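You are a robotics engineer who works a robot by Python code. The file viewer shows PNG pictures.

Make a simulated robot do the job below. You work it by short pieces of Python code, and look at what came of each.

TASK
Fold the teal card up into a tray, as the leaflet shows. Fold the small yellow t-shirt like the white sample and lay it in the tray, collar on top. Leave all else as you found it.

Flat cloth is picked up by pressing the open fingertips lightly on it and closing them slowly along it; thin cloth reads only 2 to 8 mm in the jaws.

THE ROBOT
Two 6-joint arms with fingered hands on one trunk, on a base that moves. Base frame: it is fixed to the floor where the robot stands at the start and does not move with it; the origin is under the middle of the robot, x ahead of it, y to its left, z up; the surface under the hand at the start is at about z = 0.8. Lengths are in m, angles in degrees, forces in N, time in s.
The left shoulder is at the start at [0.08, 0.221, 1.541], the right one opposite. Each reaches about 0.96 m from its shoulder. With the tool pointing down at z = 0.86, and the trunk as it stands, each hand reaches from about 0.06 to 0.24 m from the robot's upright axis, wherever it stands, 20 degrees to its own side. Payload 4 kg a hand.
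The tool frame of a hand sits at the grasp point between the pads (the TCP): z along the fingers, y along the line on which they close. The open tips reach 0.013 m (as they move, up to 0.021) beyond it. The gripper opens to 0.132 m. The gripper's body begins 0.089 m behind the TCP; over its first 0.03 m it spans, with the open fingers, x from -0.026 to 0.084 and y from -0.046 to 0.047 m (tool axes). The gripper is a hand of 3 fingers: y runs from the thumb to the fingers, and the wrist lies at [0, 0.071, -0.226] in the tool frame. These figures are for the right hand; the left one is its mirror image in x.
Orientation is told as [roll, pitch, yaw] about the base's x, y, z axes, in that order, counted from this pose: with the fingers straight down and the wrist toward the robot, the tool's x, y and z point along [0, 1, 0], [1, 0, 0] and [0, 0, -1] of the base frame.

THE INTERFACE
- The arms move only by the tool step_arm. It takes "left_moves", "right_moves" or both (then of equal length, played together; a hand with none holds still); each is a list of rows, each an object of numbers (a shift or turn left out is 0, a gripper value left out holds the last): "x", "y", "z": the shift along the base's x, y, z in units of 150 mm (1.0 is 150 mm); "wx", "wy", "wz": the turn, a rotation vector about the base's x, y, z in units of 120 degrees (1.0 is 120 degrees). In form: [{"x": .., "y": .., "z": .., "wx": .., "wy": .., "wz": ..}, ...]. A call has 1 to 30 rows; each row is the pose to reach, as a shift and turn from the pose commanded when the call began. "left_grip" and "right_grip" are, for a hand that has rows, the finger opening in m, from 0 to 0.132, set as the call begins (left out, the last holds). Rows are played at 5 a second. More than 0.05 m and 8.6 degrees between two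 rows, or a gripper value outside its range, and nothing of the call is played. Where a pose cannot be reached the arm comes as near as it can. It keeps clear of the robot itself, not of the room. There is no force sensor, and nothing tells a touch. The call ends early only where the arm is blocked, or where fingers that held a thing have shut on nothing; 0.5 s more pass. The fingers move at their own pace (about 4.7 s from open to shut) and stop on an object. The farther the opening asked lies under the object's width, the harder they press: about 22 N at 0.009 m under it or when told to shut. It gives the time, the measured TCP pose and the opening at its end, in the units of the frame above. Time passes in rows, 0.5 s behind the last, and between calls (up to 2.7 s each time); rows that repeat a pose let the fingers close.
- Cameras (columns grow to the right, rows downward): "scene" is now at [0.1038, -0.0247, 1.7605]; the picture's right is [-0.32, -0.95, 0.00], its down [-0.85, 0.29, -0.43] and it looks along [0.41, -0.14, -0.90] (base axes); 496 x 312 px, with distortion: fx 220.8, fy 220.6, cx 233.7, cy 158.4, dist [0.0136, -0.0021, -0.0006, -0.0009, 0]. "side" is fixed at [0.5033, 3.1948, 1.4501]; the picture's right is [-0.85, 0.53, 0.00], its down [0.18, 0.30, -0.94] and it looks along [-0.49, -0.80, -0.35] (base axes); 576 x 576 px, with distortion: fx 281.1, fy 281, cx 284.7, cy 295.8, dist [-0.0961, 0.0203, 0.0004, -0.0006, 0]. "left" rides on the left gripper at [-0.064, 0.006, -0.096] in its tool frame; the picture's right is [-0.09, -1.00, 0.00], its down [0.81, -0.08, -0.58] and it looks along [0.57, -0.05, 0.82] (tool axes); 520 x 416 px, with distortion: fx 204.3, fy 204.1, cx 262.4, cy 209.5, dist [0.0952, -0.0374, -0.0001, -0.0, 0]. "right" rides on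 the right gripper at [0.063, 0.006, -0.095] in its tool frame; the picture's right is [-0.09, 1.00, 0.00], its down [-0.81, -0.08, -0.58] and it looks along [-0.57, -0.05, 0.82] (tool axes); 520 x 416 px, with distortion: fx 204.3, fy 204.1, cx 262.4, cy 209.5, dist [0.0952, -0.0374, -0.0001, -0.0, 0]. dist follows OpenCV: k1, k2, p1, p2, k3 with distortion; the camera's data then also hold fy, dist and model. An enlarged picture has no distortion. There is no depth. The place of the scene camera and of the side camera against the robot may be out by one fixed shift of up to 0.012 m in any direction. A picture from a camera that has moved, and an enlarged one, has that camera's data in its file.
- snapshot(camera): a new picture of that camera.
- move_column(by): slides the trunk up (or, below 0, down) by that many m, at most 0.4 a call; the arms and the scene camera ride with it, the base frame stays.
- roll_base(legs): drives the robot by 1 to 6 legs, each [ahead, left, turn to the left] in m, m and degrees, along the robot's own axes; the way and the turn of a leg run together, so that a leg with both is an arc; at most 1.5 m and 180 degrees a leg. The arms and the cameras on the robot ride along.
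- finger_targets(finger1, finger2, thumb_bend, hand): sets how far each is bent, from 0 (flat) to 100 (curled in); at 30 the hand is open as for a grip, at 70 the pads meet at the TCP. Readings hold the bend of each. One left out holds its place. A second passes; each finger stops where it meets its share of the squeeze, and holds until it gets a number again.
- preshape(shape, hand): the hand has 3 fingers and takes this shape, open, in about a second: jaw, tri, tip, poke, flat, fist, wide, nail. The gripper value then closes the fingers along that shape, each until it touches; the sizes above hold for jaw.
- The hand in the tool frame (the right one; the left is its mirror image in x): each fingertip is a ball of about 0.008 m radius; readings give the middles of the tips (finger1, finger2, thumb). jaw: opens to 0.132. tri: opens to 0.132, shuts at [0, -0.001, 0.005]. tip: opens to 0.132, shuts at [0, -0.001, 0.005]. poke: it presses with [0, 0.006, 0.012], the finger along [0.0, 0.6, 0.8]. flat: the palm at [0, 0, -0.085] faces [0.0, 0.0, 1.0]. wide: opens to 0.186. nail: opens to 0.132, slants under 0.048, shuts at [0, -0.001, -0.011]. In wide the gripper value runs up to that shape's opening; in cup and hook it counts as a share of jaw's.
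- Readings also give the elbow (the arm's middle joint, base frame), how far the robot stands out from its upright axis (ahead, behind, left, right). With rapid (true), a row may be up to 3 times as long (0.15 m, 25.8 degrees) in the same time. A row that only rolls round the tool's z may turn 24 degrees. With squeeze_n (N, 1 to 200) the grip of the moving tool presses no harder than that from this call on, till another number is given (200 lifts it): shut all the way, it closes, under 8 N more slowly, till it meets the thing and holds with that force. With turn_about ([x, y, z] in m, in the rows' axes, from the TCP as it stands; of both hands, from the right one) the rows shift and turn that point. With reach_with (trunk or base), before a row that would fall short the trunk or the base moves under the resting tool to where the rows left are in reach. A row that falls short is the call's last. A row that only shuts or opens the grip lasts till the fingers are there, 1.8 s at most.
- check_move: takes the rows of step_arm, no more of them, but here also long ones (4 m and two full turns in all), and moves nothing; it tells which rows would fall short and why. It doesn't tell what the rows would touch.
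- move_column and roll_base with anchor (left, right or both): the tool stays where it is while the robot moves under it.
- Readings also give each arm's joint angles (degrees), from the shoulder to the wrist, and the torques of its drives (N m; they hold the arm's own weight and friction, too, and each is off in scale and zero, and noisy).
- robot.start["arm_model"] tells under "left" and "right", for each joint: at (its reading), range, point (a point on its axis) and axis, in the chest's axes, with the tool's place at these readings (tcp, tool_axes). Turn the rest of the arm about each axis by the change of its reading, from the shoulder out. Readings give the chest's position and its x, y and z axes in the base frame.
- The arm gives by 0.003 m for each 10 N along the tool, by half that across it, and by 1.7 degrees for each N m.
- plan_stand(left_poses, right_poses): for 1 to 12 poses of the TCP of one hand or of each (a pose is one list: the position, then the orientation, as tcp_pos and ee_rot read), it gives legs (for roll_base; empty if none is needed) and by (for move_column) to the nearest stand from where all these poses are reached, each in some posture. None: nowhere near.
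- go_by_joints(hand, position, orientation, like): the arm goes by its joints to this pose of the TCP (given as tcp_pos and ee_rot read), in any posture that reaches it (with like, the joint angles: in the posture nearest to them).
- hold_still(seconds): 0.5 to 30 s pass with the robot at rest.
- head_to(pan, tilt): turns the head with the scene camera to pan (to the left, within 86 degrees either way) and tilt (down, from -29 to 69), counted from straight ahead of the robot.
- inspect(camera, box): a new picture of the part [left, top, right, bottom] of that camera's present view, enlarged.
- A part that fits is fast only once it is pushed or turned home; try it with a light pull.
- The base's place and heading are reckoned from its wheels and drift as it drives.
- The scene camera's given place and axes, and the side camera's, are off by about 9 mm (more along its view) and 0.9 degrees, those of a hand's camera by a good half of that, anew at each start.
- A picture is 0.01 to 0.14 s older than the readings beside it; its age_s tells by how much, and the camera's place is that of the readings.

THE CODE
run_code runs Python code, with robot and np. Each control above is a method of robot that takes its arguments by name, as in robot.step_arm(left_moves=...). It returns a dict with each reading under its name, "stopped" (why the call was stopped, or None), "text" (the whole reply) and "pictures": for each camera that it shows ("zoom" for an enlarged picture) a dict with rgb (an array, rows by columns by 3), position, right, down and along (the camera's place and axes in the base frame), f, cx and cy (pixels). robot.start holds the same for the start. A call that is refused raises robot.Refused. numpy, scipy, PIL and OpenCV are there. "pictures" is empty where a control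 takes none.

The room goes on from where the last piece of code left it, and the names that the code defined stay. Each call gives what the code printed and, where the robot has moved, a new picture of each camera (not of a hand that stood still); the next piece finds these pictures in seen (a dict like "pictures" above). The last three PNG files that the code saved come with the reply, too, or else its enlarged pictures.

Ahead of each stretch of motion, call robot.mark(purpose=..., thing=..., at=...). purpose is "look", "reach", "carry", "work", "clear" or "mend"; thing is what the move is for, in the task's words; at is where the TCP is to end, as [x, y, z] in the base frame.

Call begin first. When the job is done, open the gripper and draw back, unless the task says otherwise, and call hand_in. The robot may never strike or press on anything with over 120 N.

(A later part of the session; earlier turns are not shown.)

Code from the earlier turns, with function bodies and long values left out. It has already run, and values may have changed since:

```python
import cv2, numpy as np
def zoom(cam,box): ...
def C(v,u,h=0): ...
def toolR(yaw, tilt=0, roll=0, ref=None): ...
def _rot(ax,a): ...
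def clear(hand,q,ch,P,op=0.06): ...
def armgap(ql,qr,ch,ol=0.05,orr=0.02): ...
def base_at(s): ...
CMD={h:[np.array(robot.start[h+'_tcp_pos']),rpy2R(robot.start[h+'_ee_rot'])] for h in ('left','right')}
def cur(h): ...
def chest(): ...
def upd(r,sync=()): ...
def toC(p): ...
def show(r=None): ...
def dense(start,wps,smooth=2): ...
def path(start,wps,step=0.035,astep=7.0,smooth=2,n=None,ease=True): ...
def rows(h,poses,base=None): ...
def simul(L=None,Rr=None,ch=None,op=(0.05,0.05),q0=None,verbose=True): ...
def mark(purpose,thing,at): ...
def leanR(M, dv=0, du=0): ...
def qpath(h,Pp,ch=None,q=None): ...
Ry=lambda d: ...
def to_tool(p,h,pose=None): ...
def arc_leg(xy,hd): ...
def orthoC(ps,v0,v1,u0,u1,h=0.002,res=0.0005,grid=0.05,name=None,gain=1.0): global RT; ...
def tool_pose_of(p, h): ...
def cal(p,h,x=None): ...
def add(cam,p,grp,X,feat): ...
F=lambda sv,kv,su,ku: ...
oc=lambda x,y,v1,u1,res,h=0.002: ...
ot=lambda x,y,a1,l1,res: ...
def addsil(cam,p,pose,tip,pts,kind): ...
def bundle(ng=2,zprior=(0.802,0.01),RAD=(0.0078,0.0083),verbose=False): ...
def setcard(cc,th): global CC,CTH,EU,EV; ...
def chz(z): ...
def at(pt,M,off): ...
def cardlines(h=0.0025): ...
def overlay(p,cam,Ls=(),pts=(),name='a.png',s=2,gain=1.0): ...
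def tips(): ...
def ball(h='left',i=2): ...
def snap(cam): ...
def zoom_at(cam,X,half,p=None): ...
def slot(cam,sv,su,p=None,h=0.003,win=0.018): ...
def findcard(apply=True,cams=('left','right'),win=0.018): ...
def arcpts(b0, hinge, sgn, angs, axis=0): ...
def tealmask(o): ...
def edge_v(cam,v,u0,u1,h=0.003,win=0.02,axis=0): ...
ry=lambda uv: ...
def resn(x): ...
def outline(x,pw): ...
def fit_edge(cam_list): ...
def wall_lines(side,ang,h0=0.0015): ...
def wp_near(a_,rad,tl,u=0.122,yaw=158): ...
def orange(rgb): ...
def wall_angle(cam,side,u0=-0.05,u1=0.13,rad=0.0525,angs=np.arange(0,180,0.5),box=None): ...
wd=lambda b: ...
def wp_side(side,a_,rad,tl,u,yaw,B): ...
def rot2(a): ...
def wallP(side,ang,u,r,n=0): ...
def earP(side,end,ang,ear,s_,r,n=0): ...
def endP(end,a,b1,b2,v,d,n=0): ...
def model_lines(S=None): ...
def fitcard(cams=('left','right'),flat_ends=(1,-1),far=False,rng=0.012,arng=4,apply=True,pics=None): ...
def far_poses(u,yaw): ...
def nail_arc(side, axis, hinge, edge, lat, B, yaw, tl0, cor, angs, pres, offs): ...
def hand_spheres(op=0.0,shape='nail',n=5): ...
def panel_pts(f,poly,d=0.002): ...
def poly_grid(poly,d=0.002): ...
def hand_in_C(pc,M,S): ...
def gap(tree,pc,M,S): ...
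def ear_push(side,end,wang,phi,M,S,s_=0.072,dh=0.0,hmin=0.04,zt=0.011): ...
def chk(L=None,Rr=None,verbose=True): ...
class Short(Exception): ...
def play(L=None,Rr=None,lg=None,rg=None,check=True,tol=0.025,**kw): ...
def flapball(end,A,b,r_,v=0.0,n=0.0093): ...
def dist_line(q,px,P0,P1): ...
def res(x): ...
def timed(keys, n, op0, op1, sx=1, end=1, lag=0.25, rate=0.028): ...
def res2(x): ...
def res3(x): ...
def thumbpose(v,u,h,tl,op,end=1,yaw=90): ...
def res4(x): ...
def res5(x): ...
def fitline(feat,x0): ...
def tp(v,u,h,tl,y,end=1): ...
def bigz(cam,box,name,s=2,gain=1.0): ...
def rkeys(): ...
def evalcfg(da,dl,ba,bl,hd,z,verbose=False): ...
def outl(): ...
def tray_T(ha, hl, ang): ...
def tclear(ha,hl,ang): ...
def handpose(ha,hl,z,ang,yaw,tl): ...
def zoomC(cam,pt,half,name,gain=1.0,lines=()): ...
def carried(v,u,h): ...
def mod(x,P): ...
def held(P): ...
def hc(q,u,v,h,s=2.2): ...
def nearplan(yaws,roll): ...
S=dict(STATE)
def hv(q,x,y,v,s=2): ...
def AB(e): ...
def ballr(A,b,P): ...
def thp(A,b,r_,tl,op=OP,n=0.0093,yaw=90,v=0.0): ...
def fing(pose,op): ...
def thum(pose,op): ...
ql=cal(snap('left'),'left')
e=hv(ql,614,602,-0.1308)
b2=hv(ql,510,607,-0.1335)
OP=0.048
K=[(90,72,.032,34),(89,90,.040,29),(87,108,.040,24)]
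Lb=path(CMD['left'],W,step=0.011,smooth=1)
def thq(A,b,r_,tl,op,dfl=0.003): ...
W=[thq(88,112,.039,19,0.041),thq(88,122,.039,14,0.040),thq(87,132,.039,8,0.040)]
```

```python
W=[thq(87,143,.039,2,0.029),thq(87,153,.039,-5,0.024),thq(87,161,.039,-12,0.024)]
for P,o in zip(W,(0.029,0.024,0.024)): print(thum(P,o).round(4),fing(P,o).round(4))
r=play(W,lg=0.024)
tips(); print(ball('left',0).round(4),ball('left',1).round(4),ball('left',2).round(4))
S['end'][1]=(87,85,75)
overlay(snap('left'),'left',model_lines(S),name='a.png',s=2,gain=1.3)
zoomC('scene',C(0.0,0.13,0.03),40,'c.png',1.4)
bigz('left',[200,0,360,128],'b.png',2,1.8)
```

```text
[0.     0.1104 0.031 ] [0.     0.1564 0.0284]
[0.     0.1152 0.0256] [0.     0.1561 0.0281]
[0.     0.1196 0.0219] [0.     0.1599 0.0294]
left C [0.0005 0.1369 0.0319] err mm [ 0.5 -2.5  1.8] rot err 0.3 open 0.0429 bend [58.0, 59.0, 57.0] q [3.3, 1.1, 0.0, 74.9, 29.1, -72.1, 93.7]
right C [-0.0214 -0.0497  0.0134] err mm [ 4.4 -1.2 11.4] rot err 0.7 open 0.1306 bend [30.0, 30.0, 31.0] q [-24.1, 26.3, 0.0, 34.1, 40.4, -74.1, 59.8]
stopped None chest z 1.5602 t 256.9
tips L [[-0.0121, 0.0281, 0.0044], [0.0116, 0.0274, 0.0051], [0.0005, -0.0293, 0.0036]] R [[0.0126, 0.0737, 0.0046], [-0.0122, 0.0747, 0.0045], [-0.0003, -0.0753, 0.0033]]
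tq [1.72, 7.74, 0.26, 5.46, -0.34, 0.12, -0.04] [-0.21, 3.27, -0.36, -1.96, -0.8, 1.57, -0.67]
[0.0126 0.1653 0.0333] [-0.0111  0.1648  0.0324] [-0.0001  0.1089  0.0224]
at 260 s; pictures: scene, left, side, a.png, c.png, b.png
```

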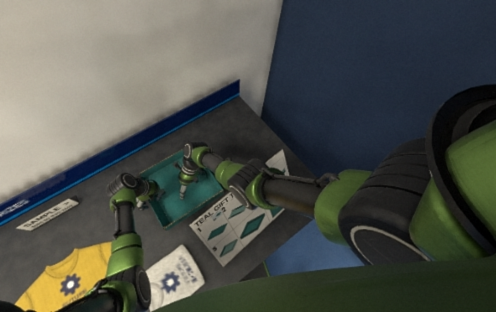

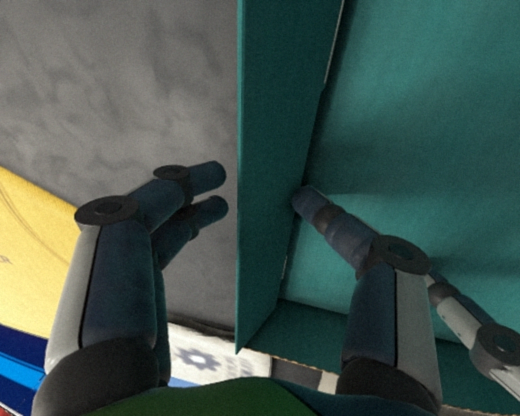

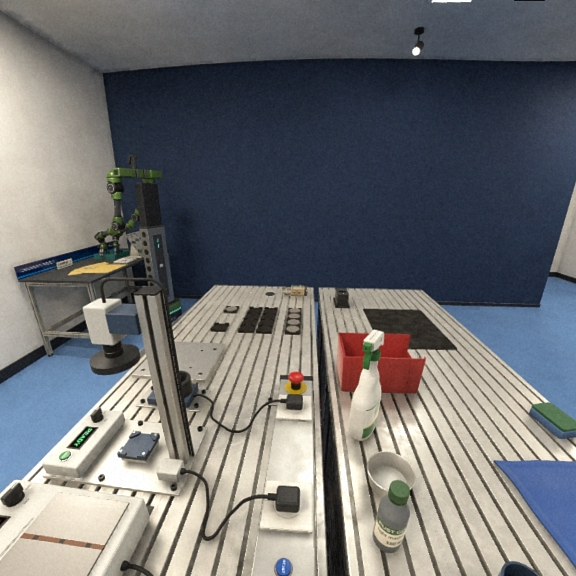

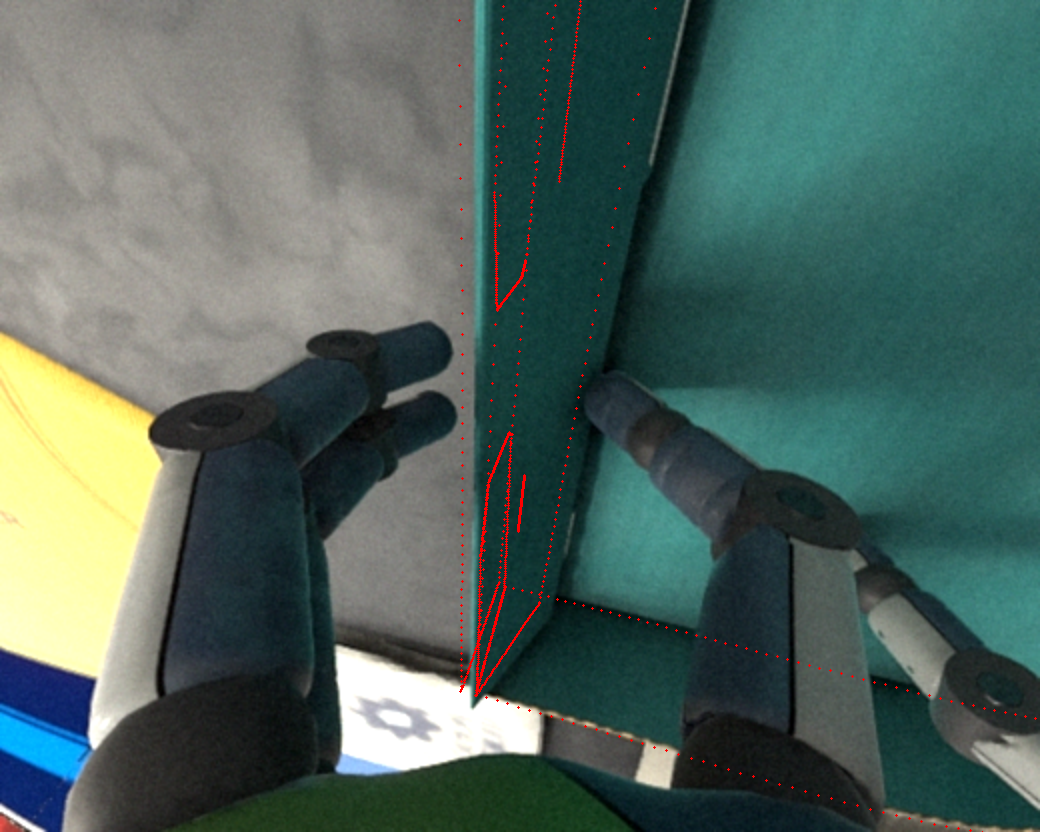

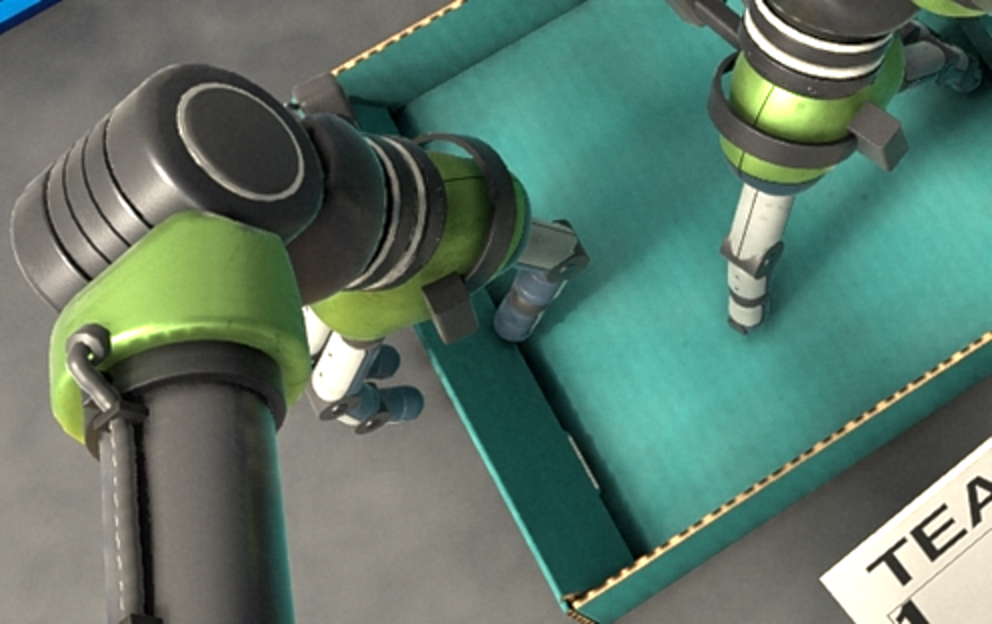

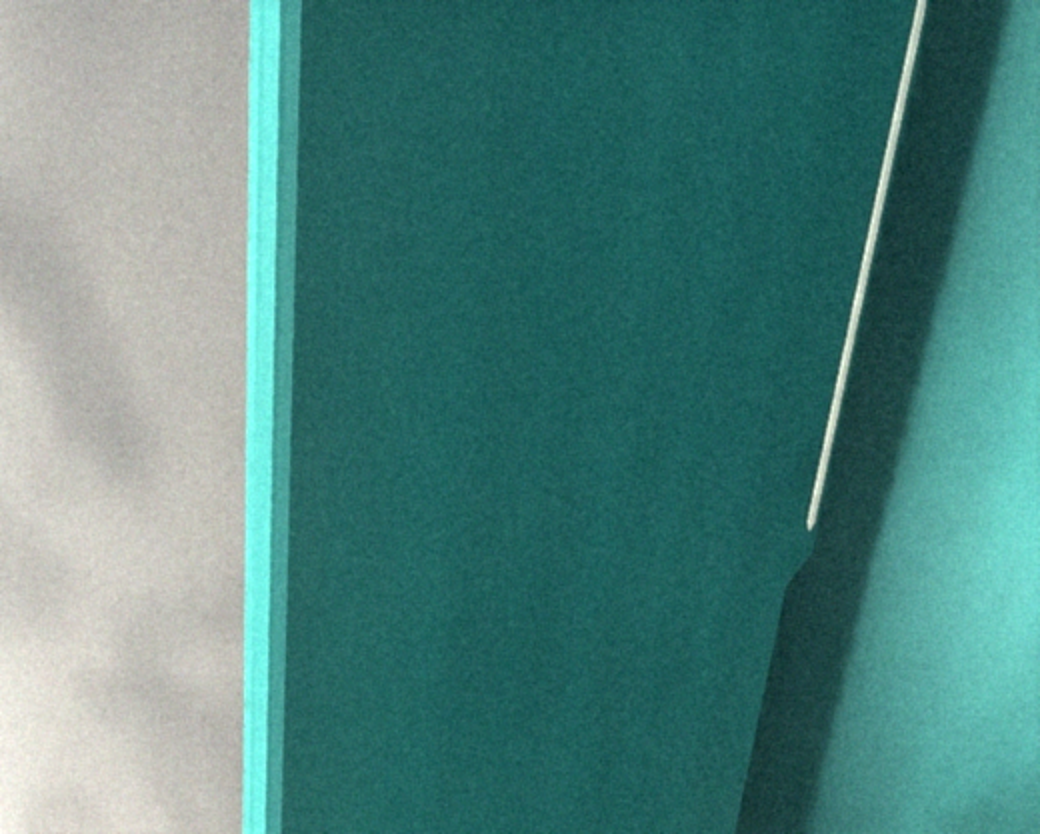

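```python
mark('work','teal card: left inner wall',CMD['left'][0])
r=upd(robot.finger_targets(finger1=70,finger2=70,thumb_bend=72,hand='left')); show(r)
tips(); print(ball('left',0).round(4),ball('left',1).round(4),ball('left',2).round(4))
S['end'][1]=(90,88,80)
overlay(snap('left'),'left',model_lines(S),name='a.png',s=2,gain=1.3)
zoomC('scene',C(0.0,0.13,0.03),40,'c.png',1.4)
bigz('left',[200,0,360,128],'b.png',2,1.8)
```

```text
left C [0.0007 0.1386 0.0324] err mm [ 0.7 -0.7  2.3] rot err 0.3 open 0.0243 bend [69.0, 69.0, 63.0] q [3.4, 1.1, 0.0, 75.0, 29.1, -72.3, 93.6]
right C [-0.0216 -0.0492  0.0132] err mm [ 4.1 -0.7 11.2] rot err 0.6 open 0.1296 bend [29.0, 29.0, 32.0] q [-24.0, 26.4, 0.0, 33.8, 40.5, -74.0, 59.6]
stopped None chest z 1.5602 t 262.3
tips L [[-0.0115, 0.0091, 0.0054], [0.0129, 0.0094, 0.0065], [0.0004, -0.0285, 0.0067]] R [[0.0118, 0.075, 0.0051], [-0.012, 0.0752, 0.0058], [0.0004, -0.0751, 0.0031]]
tq [-0.69, 6.8, 1.02, 5.66, 1.07, 0.22, -0.23] [0.05, 4.45, -0.32, -1.98, -0.48, 1.32, -0.76]
[0.0122 0.1486 0.029 ] [-0.0122  0.1492  0.0279] [0.0003 0.1121 0.0201]
at 262 s; pictures: scene, left, side, a.png, c.png, b.png
```

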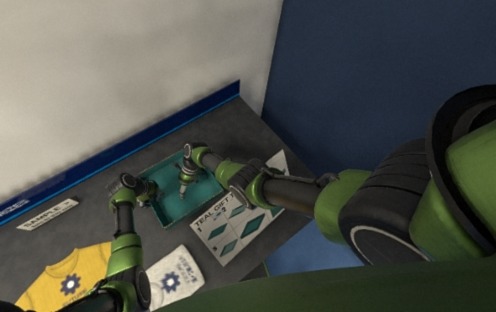

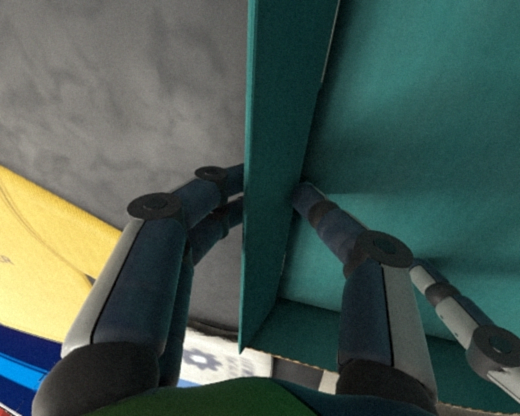

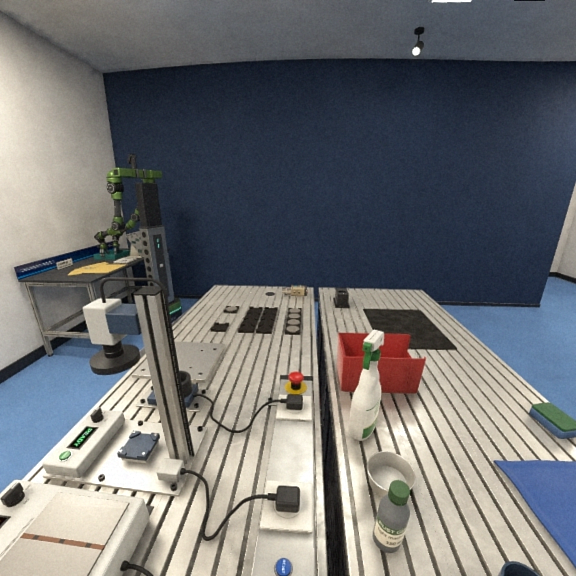

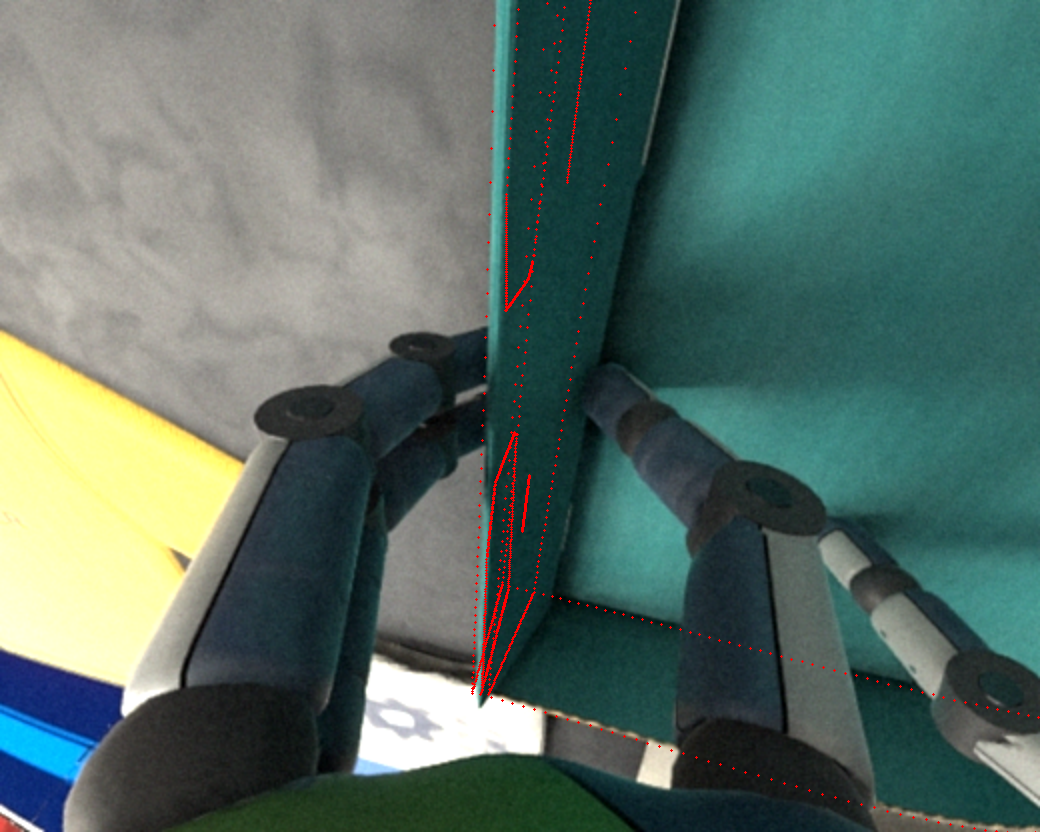

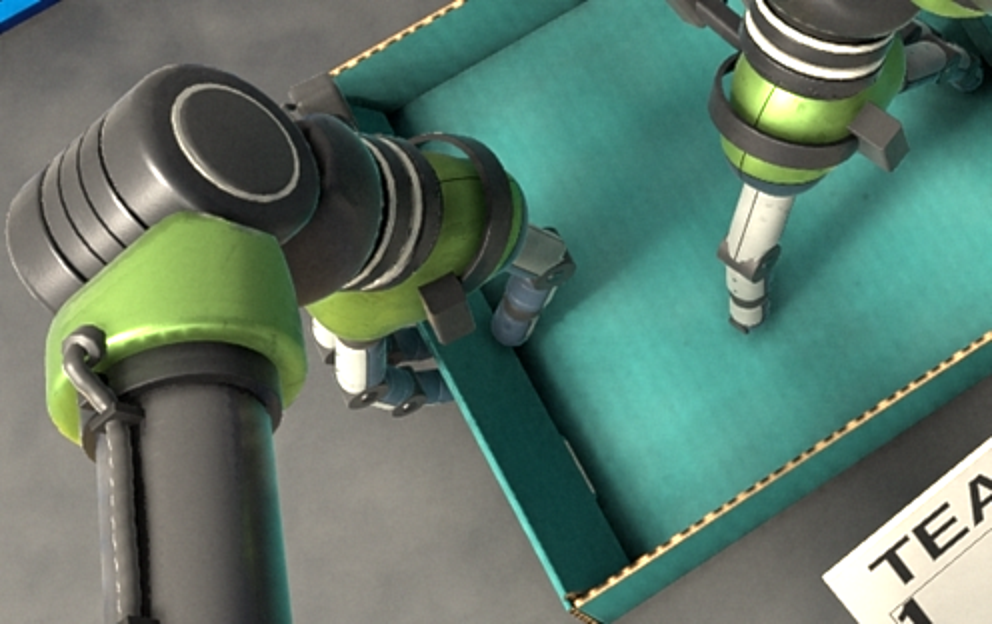

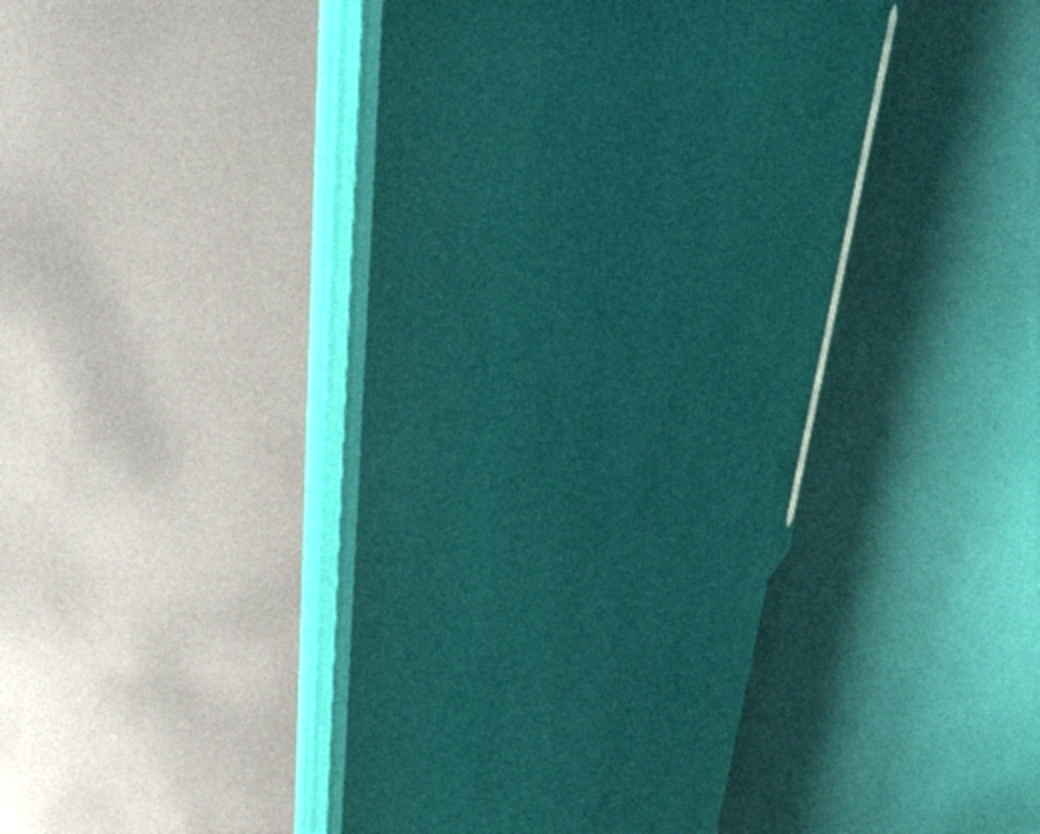

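```python
r=upd(robot.finger_targets(finger1=82,finger2=82,hand='left'))
M=CMD['left'][1]
L=[(C(0,u,h),M) for u,h in ((0.143,0.029),(0.148,0.028),(0.153,0.028),(0.157,0.028))]
mark('work','teal card: left inner wall',L[-1][0])
r=play(L)
tips(); print(ball('left',0).round(4),ball('left',1).round(4),ball('left',2).round(4))
S['end'][1]=(90,90,85)
overlay(snap('left'),'left',model_lines(S),name='a.png',s=2,gain=1.3)
zoomC('scene',C(0.0,0.13,0.03),40,'c.png',1.4)
bigz('left',[220,0,400,144],'b.png',2,1.8)
```

```text
left C [0.0009 0.149  0.0317] err mm [ 0.9 -8.   3.7] rot err 1.1 open 0.023 bend [74.0, 74.0, 60.0] q [6.0, 0.8, 0.0, 75.1, 30.2, -73.3, 90.9]
right C [-0.021  -0.0504  0.0135] err mm [ 4.7 -1.9 11.5] rot err 0.8 open 0.1309 bend [30.0, 30.0, 31.0] q [-24.3, 26.4, 0.0, 34.1, 40.2, -73.9, 59.9]
stopped None chest z 1.5602 t 264.8
tips L [[-0.0121, 0.001, 0.002], [0.011, 0.0013, 0.0012], [-0.0002, -0.0347, 0.0079]] R [[0.0122, 0.0735, 0.0051], [-0.0118, 0.0734, 0.0053], [0.0001, -0.0757, 0.0037]]
tq [6.35, 5.2, 0.28, 5.11, -3.71, 0.43, -0.27] [1.13, 2.73, -0.2, -2.77, -0.95, 1.14, -0.49]
[0.013  0.1503 0.0299] [-0.0101  0.1505  0.0307] [0.001  0.1164 0.0174]
at 265 s; pictures: scene, left, side, a.png, c.png, b.png
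```

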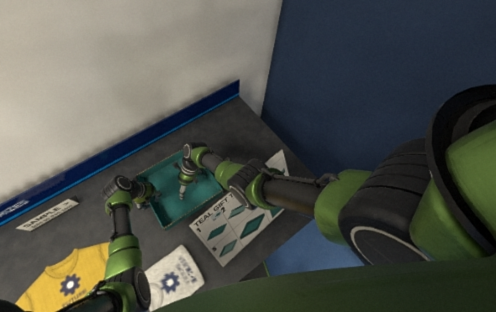

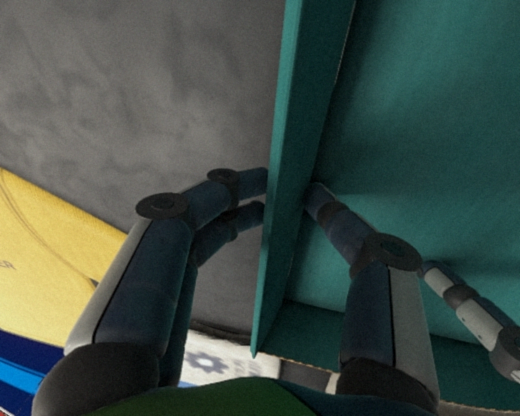

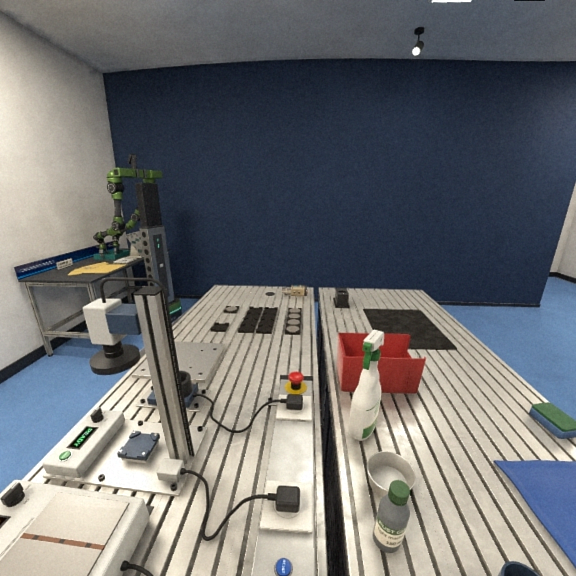

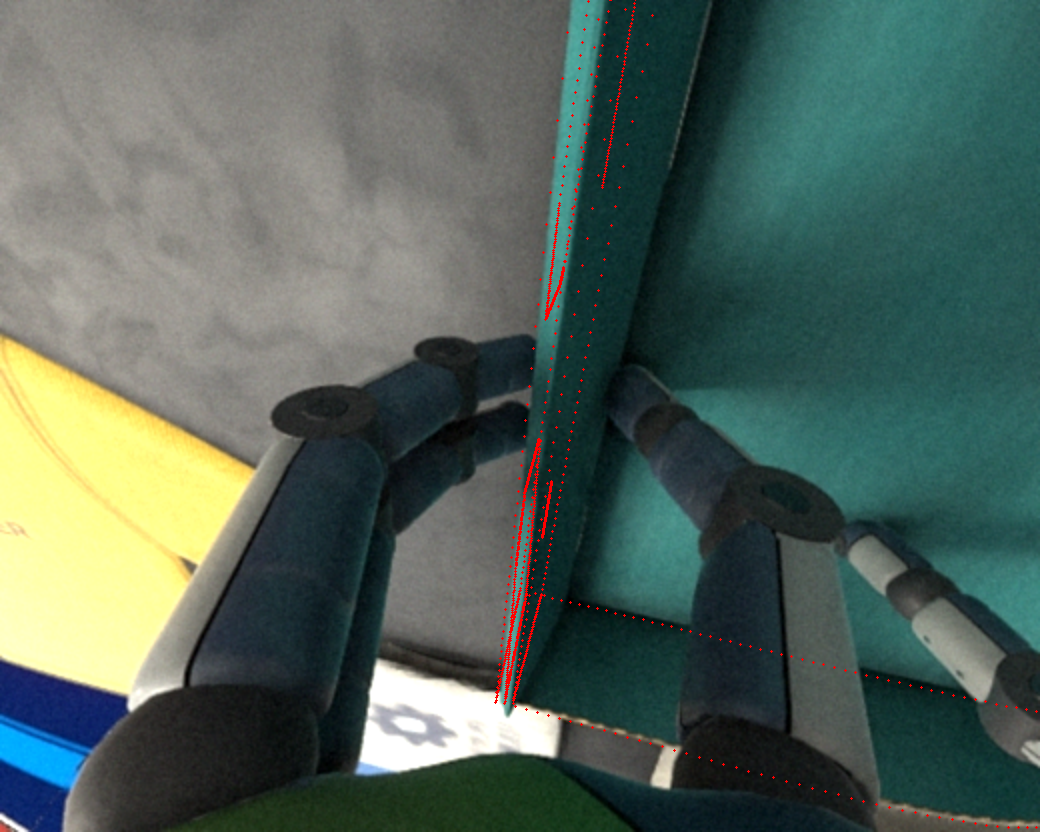

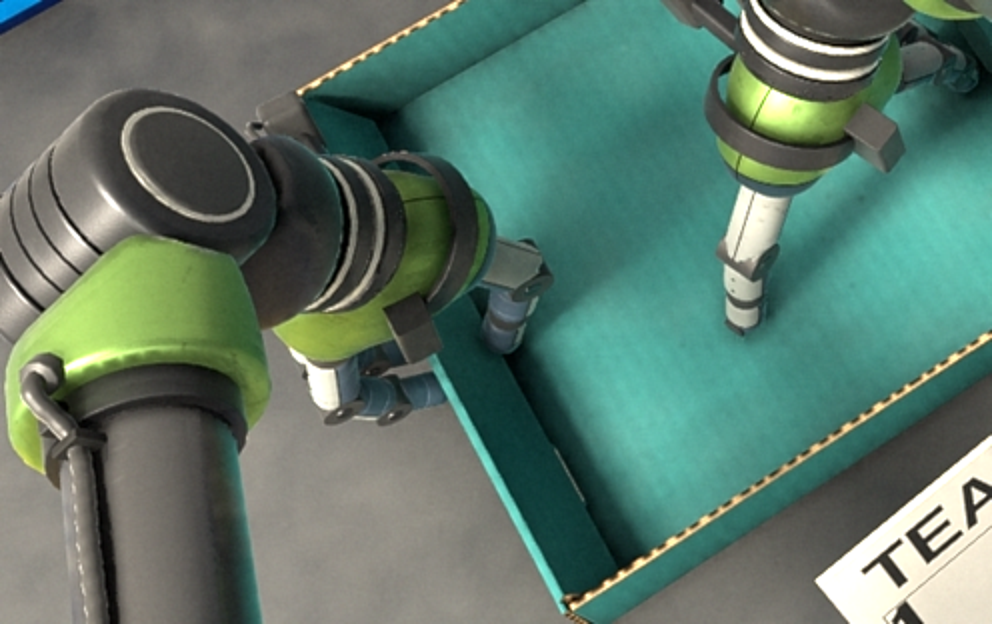

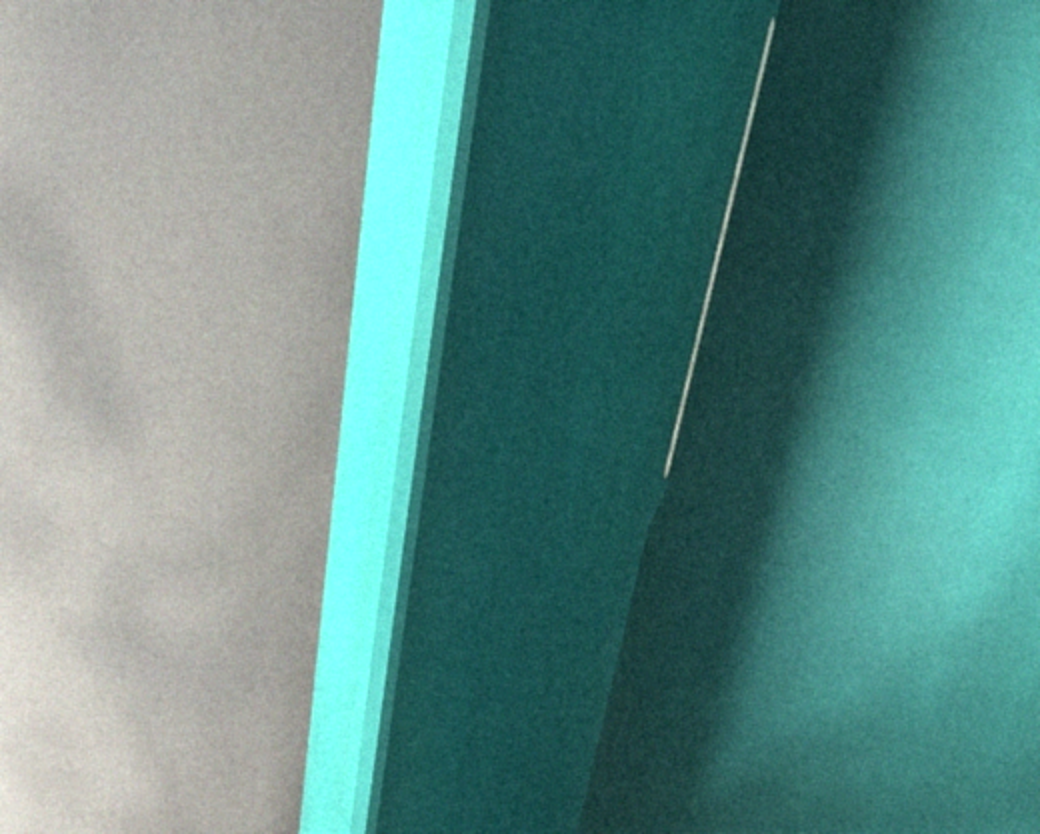

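```python
bigz('left',[235,240,335,365],'a.png',2,2.0)
zoomC('scene',C(-0.12,0.12,0.03),13,'c.png',1.7)
z=zoom('left',[235,240,335,365]); print(z['rgb'].shape)
```

```text
(417, 520, 3)
at 265 s; pictures: a.png, c.png
```

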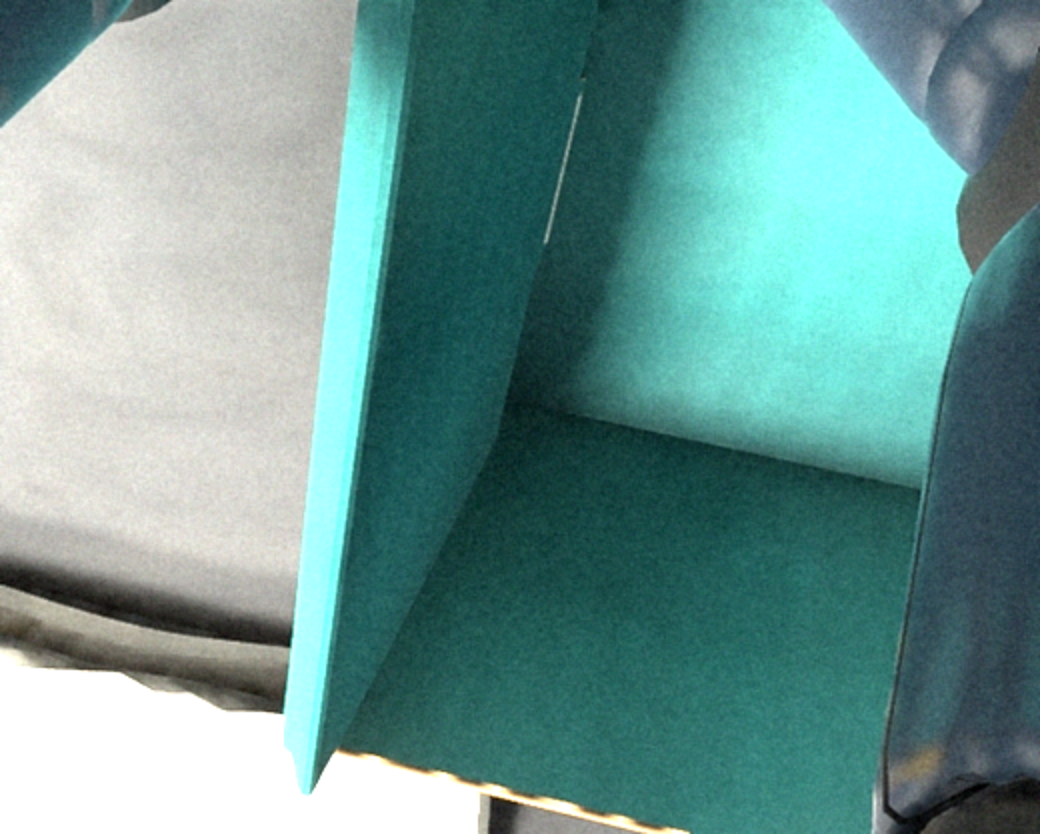

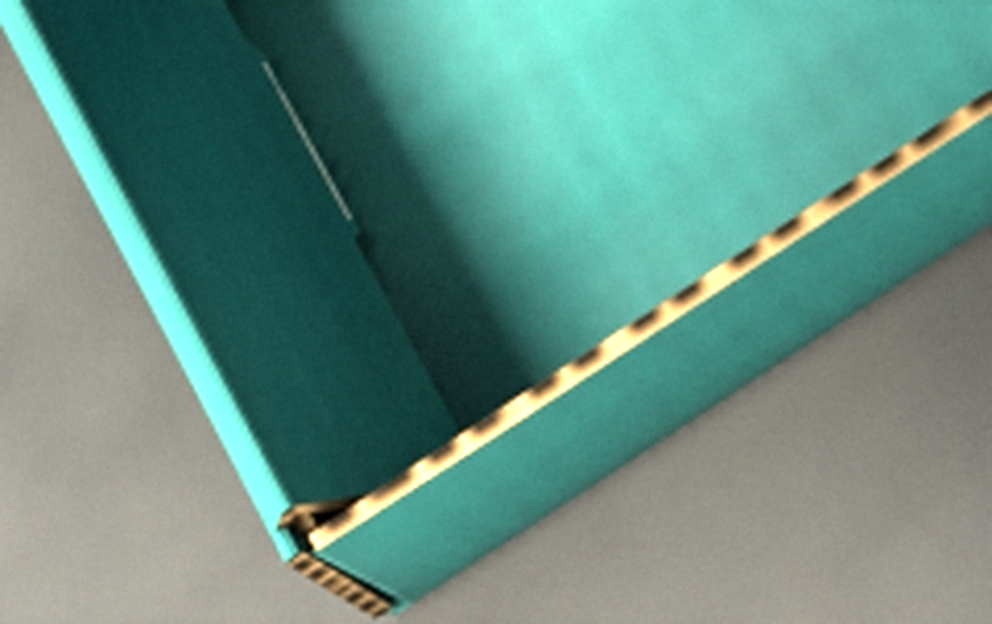

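```python
qz=cal(z,'left')
print('floor line',hc(qz,560,413,0.0025,2),hc(qz,920,490,0.0025,2))
print('wall top',hc(qz,340,750,0.054,2),hc(qz,680,832,0.054,2))
for dv in (0,0.002):
    print('corner',hv(qz,497,447,-0.1308+dv).round(4),'tab marks',hv(qz,545,243,-0.0885+dv).round(4),hv(qz,580,93,-0.0575+dv).round(4),'B2 outer',hv(qz,308,793,-0.1335+dv).round(4),'B1',hv(qz,286,745,-0.137+dv).round(4))
```

```text
floor line [-0.1334  0.1113  0.0025] [-0.1325  0.0575  0.0025]
wall top [-0.1352  0.135   0.054 ] [-0.1341  0.0925  0.054 ]
corner [-0.1308  0.1203  0.0119] tab marks [-0.0885  0.1203  0.0078] [-0.0575  0.1209  0.0102] B2 outer [-0.1335  0.1379  0.0601] B1 [-0.137   0.1418  0.0542]
corner [-0.1288  0.1205  0.0131] tab marks [-0.0865  0.1205  0.0094] [-0.0555  0.1211  0.0121] B2 outer [-0.1315  0.1378  0.0608] B1 [-0.135   0.1418  0.055 ]
at 265 s; pictures: none, as the robot has not moved
```

```python
def poseby(u,h,tl,y,z,v=0.002): return at(C(v,u,h),toolR(90,tl),np.array([0,y,z]))
for tl in (-25,-30,-35,-40):
    P=poseby(0.147,0.0645,tl,0.0045,0.0035)
    L=path(CMD['left'],[P],step=0.01); print(tl,toC(P[0]).round(4),'thumb',toC(P[0]+P[1]@np.array([0,-0.031,0.006])).round(4),chk(L,None,False))
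    simul(L,None,op=(0.03,0.132))
print(robot.start['arm_model'].keys(), robot.start['arm_model']['left'].keys() if isinstance(robot.start['arm_model']['left'],dict) else '')
```

```text
-25 [0.002  0.1414 0.0658] thumb [0.002  0.1159 0.0472] True
n 5 bad [] {'l-leaf': (0.115, 'elb', 4), 'l-board': (0.195, 'cam', 0), 'arms': (0.05, 'wrist/wrist', 4)} maxjump {'left': 4} end q {'left': array([ -4.,   2.,  79.,  15., -77., 106.]), 'right': array([-24.,  26.,  34.,  40., -74.,  60.])}
-30 [0.002  0.1414 0.0653] thumb [0.002  0.1175 0.0446] True
n 5 bad [] {'l-leaf': (0.106, 'elb', 4), 'l-board': (0.195, 'cam', 0), 'arms': (0.039, 'wrist/wrist', 4)} maxjump {'left': 5} end q {'left': array([ -7.,   4.,  77.,  10., -77., 110.]), 'right': array([-24.,  26.,  34.,  40., -74.,  60.])}
-35 [0.002  0.1413 0.0648] thumb [0.002  0.1194 0.0421] True
n 5 bad [] {'l-leaf': (0.098, 'elb', 4), 'l-board': (0.196, 'cam', 0), 'arms': (0.028, 'wrist/wrist', 4)} maxjump {'left': 6} end q {'left': array([ -9.,   5.,  74.,   5., -77., 114.]), 'right': array([-24.,  26.,  34.,  40., -74.,  60.])}
-40 [0.002  0.1413 0.0643] thumb [0.002  0.1214 0.0398] True
n 5 bad [] {'l-leaf': (0.089, 'elb', 4), 'l-board': (0.196, 'cam', 0), 'arms': (0.018, 'wrist/wrist', 4)} maxjump {'left': 7} end q {'left': array([-12.,   7.,  70.,   0., -77., 117.]), 'right': array([-24.,  26.,  34.,  40., -74.,  60.])}
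dict_keys(['left', 'right']) dict_keys(['at', 'range', 'point', 'axis', 'slides', 'tcp', 'tool_axes'])
at 265 s; pictures: scene, side
```

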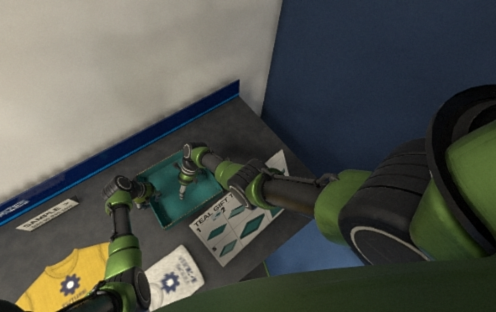

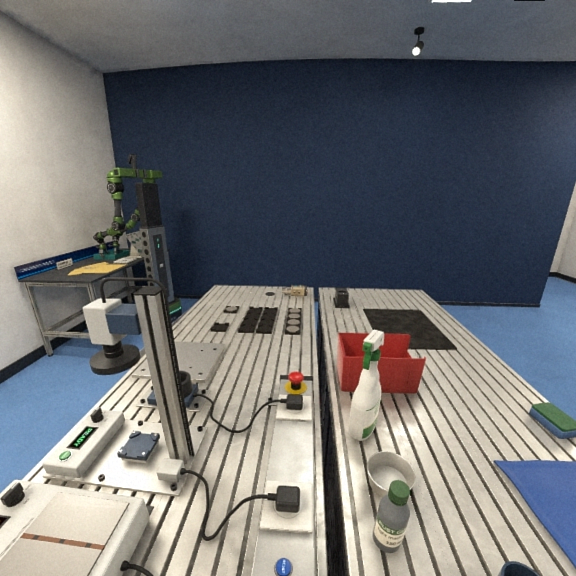

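```python
P=(C(0.002,0.146,0.0655),toolR(90,-35))
mark('work','teal card: top of the left end wall',P[0])
r=upd(robot.finger_targets(finger1=63,finger2=63,thumb_bend=59,hand='left')); show(r); tips()
L=path(CMD['left'],[(C(0.001,0.149,0.042),toolR(90,-21)),P],step=0.009)
r=play(L)
tips(); print(ball('left',0).round(4),ball('left',1).round(4),ball('left',2).round(4))
S['end'][1]=(91,35,120)
overlay(snap('left'),'left',model_lines(S),name='a.png',s=2,gain=1.3)
zoomC('scene',C(-0.12,0.12,0.03),13,'c.png',1.7)
```

```text
left C [0.001  0.1534 0.0296] err mm [ 1.  -3.6  1.6] rot err 0.4 open 0.0467 bend [64.0, 64.0, 41.0] q [6.0, 0.8, 0.0, 74.8, 29.5, -73.0, 91.0]
right C [-0.0214 -0.0495  0.0137] err mm [ 4.4 -1.  11.7] rot err 0.5 open 0.1318 bend [30.0, 30.0, 28.0] q [-24.1, 26.4, 0.0, 34.0, 40.6, -74.2, 59.6]
stopped None chest z 1.5602 t 265.7
tips L [[-0.0125, 0.0182, 0.0057], [0.012, 0.0181, 0.0055], [0.0003, -0.0427, 0.0066]] R [[0.0119, 0.0739, 0.0048], [-0.0121, 0.0742, 0.0045], [0.0004, -0.0742, 0.0047]]
tq [2.25, 6.97, 0.64, 5.0, -1.07, 0.21, -0.11] [-0.01, 2.59, -0.14, -1.81, -1.11, 1.77, -0.62]
left C [0.0031 0.1429 0.0659] err mm [ 1.1 -3.1  0.4] rot err 0.5 open 0.0454 bend [64.0, 64.0, 40.0] q [-9.0, 4.4, 0.0, 75.4, 5.1, -77.5, 113.1]
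right C [-0.0213 -0.0495  0.0133] err mm [ 4.5 -1.  11.3] rot err 0.8 open 0.1302 bend [30.0, 30.0, 31.0] q [-24.2, 26.3, 0.0, 34.2, 40.3, -74.0, 59.9]
stopped None chest z 1.5602 t 267.6
tips L [[-0.0125, 0.0182, 0.0057], [0.012, 0.0181, 0.0055], [-0.0003, -0.0419, 0.0078]] R [[0.0119, 0.0739, 0.0048], [-0.0121, 0.0742, 0.0045], [0.0005, -0.0748, 0.003]]
tq [1.84, 8.87, 1.48, 5.65, -0.96, -0.47, -0.08] [0.39, 2.84, -0.19, -1.75, -0.98, 1.69, -0.65]
[0.0156 0.1611 0.0715] [-0.0089  0.161   0.0716] [0.0034 0.1128 0.0357]
at 268 s; pictures: scene, left, side, a.png, c.png
```

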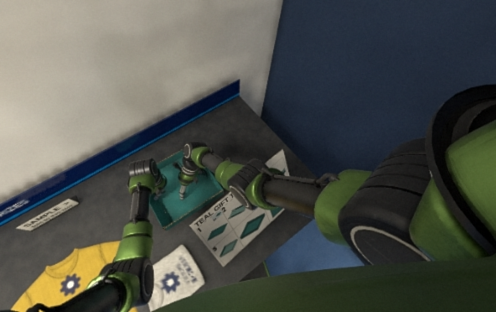

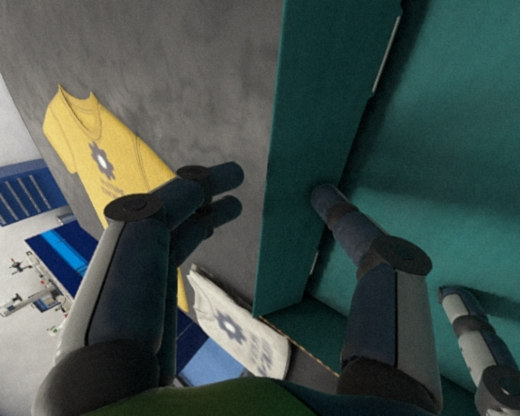

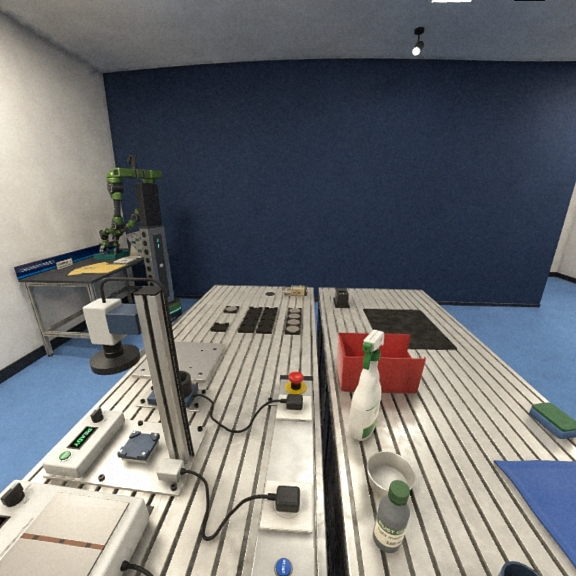

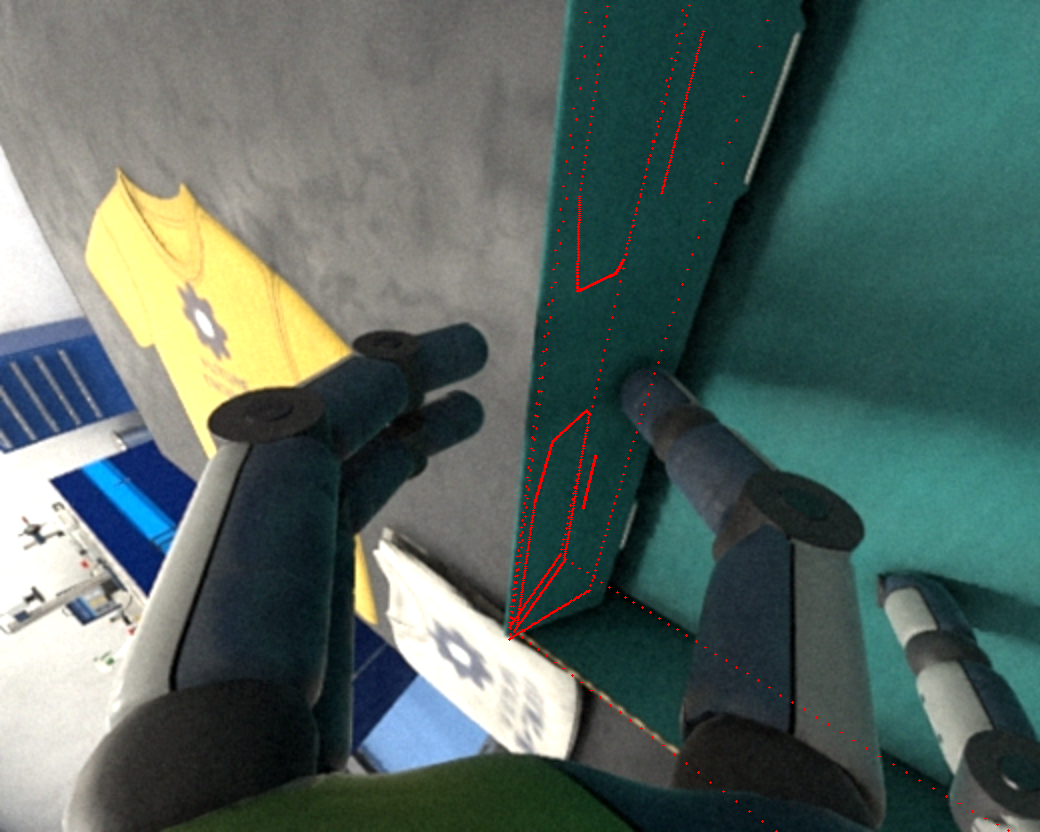

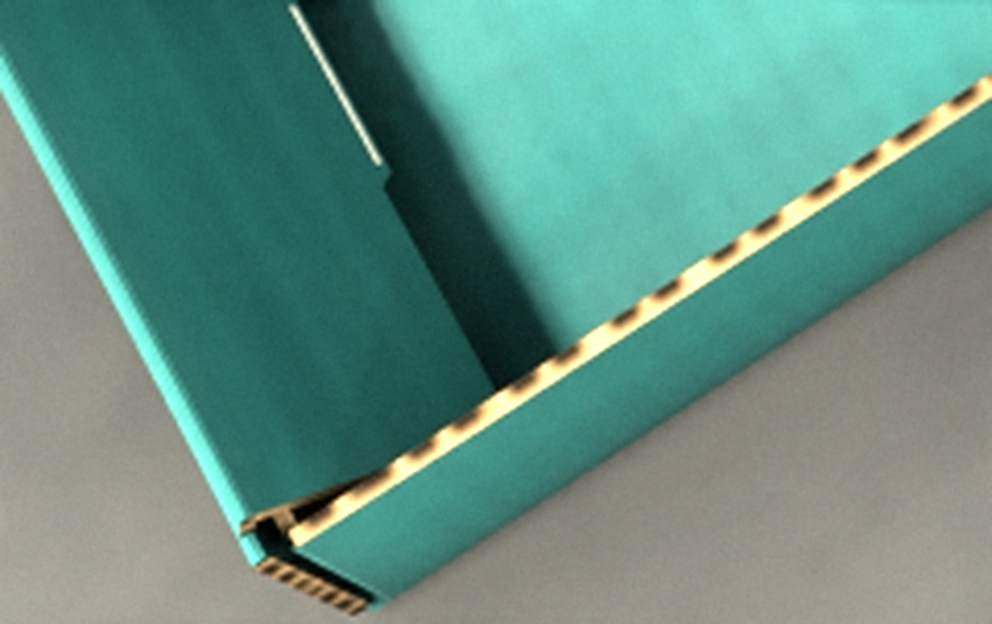

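```python
ql=cal(snap('left'),'left'); print('peak',hv(ql,505,635,-0.130).round(4),'edge',hv(ql,606,601,-0.1273).round(4))
r=upd(robot.finger_targets(finger1=76,finger2=76,hand='left')); show(r)
tips(); print(ball('left',0).round(4),ball('left',1).round(4),ball('left',2).round(4))
overlay(snap('left'),'left',[],name='a.png',s=2,gain=1.5)
zoomC('scene',C(-0.12,0.12,0.03),13,'c.png',1.7)
```

```text
peak [-0.13    0.1412  0.062 ] edge [-0.1273  0.1092  0.0179]
left C [0.0034 0.1457 0.068 ] err mm [ 1.4 -0.3  2.5] rot err 0.3 open 0.0256 bend [77.0, 77.0, 41.0] q [-8.9, 4.4, 0.0, 75.7, 4.8, -77.9, 113.1]
right C [-0.0213 -0.0496  0.014 ] err mm [ 4.4 -1.1 12. ] rot err 0.3 open 0.1315 bend [30.0, 30.0, 18.0] q [-23.8, 26.5, 0.0, 33.7, 40.8, -74.3, 59.3]
stopped None chest z 1.5603 t 268.9
tips L [[-0.0121, -0.0031, -0.0027], [0.0118, -0.0041, -0.0039], [0.0002, -0.0416, 0.0076]] R [[0.0119, 0.0739, 0.0048], [-0.0121, 0.0742, 0.0045], [-0.0004, -0.0751, 0.0052]]
tq [-0.77, 7.64, 0.79, 4.5, 1.87, 0.53, -0.03] [-1.05, 3.67, -0.22, -2.36, -0.64, 1.6, -0.74]
[0.0155 0.1416 0.0685] [-0.0084  0.1401  0.0688] [0.0033 0.1159 0.038 ]
at 269 s; pictures: scene, left, side, a.png, c.png
```

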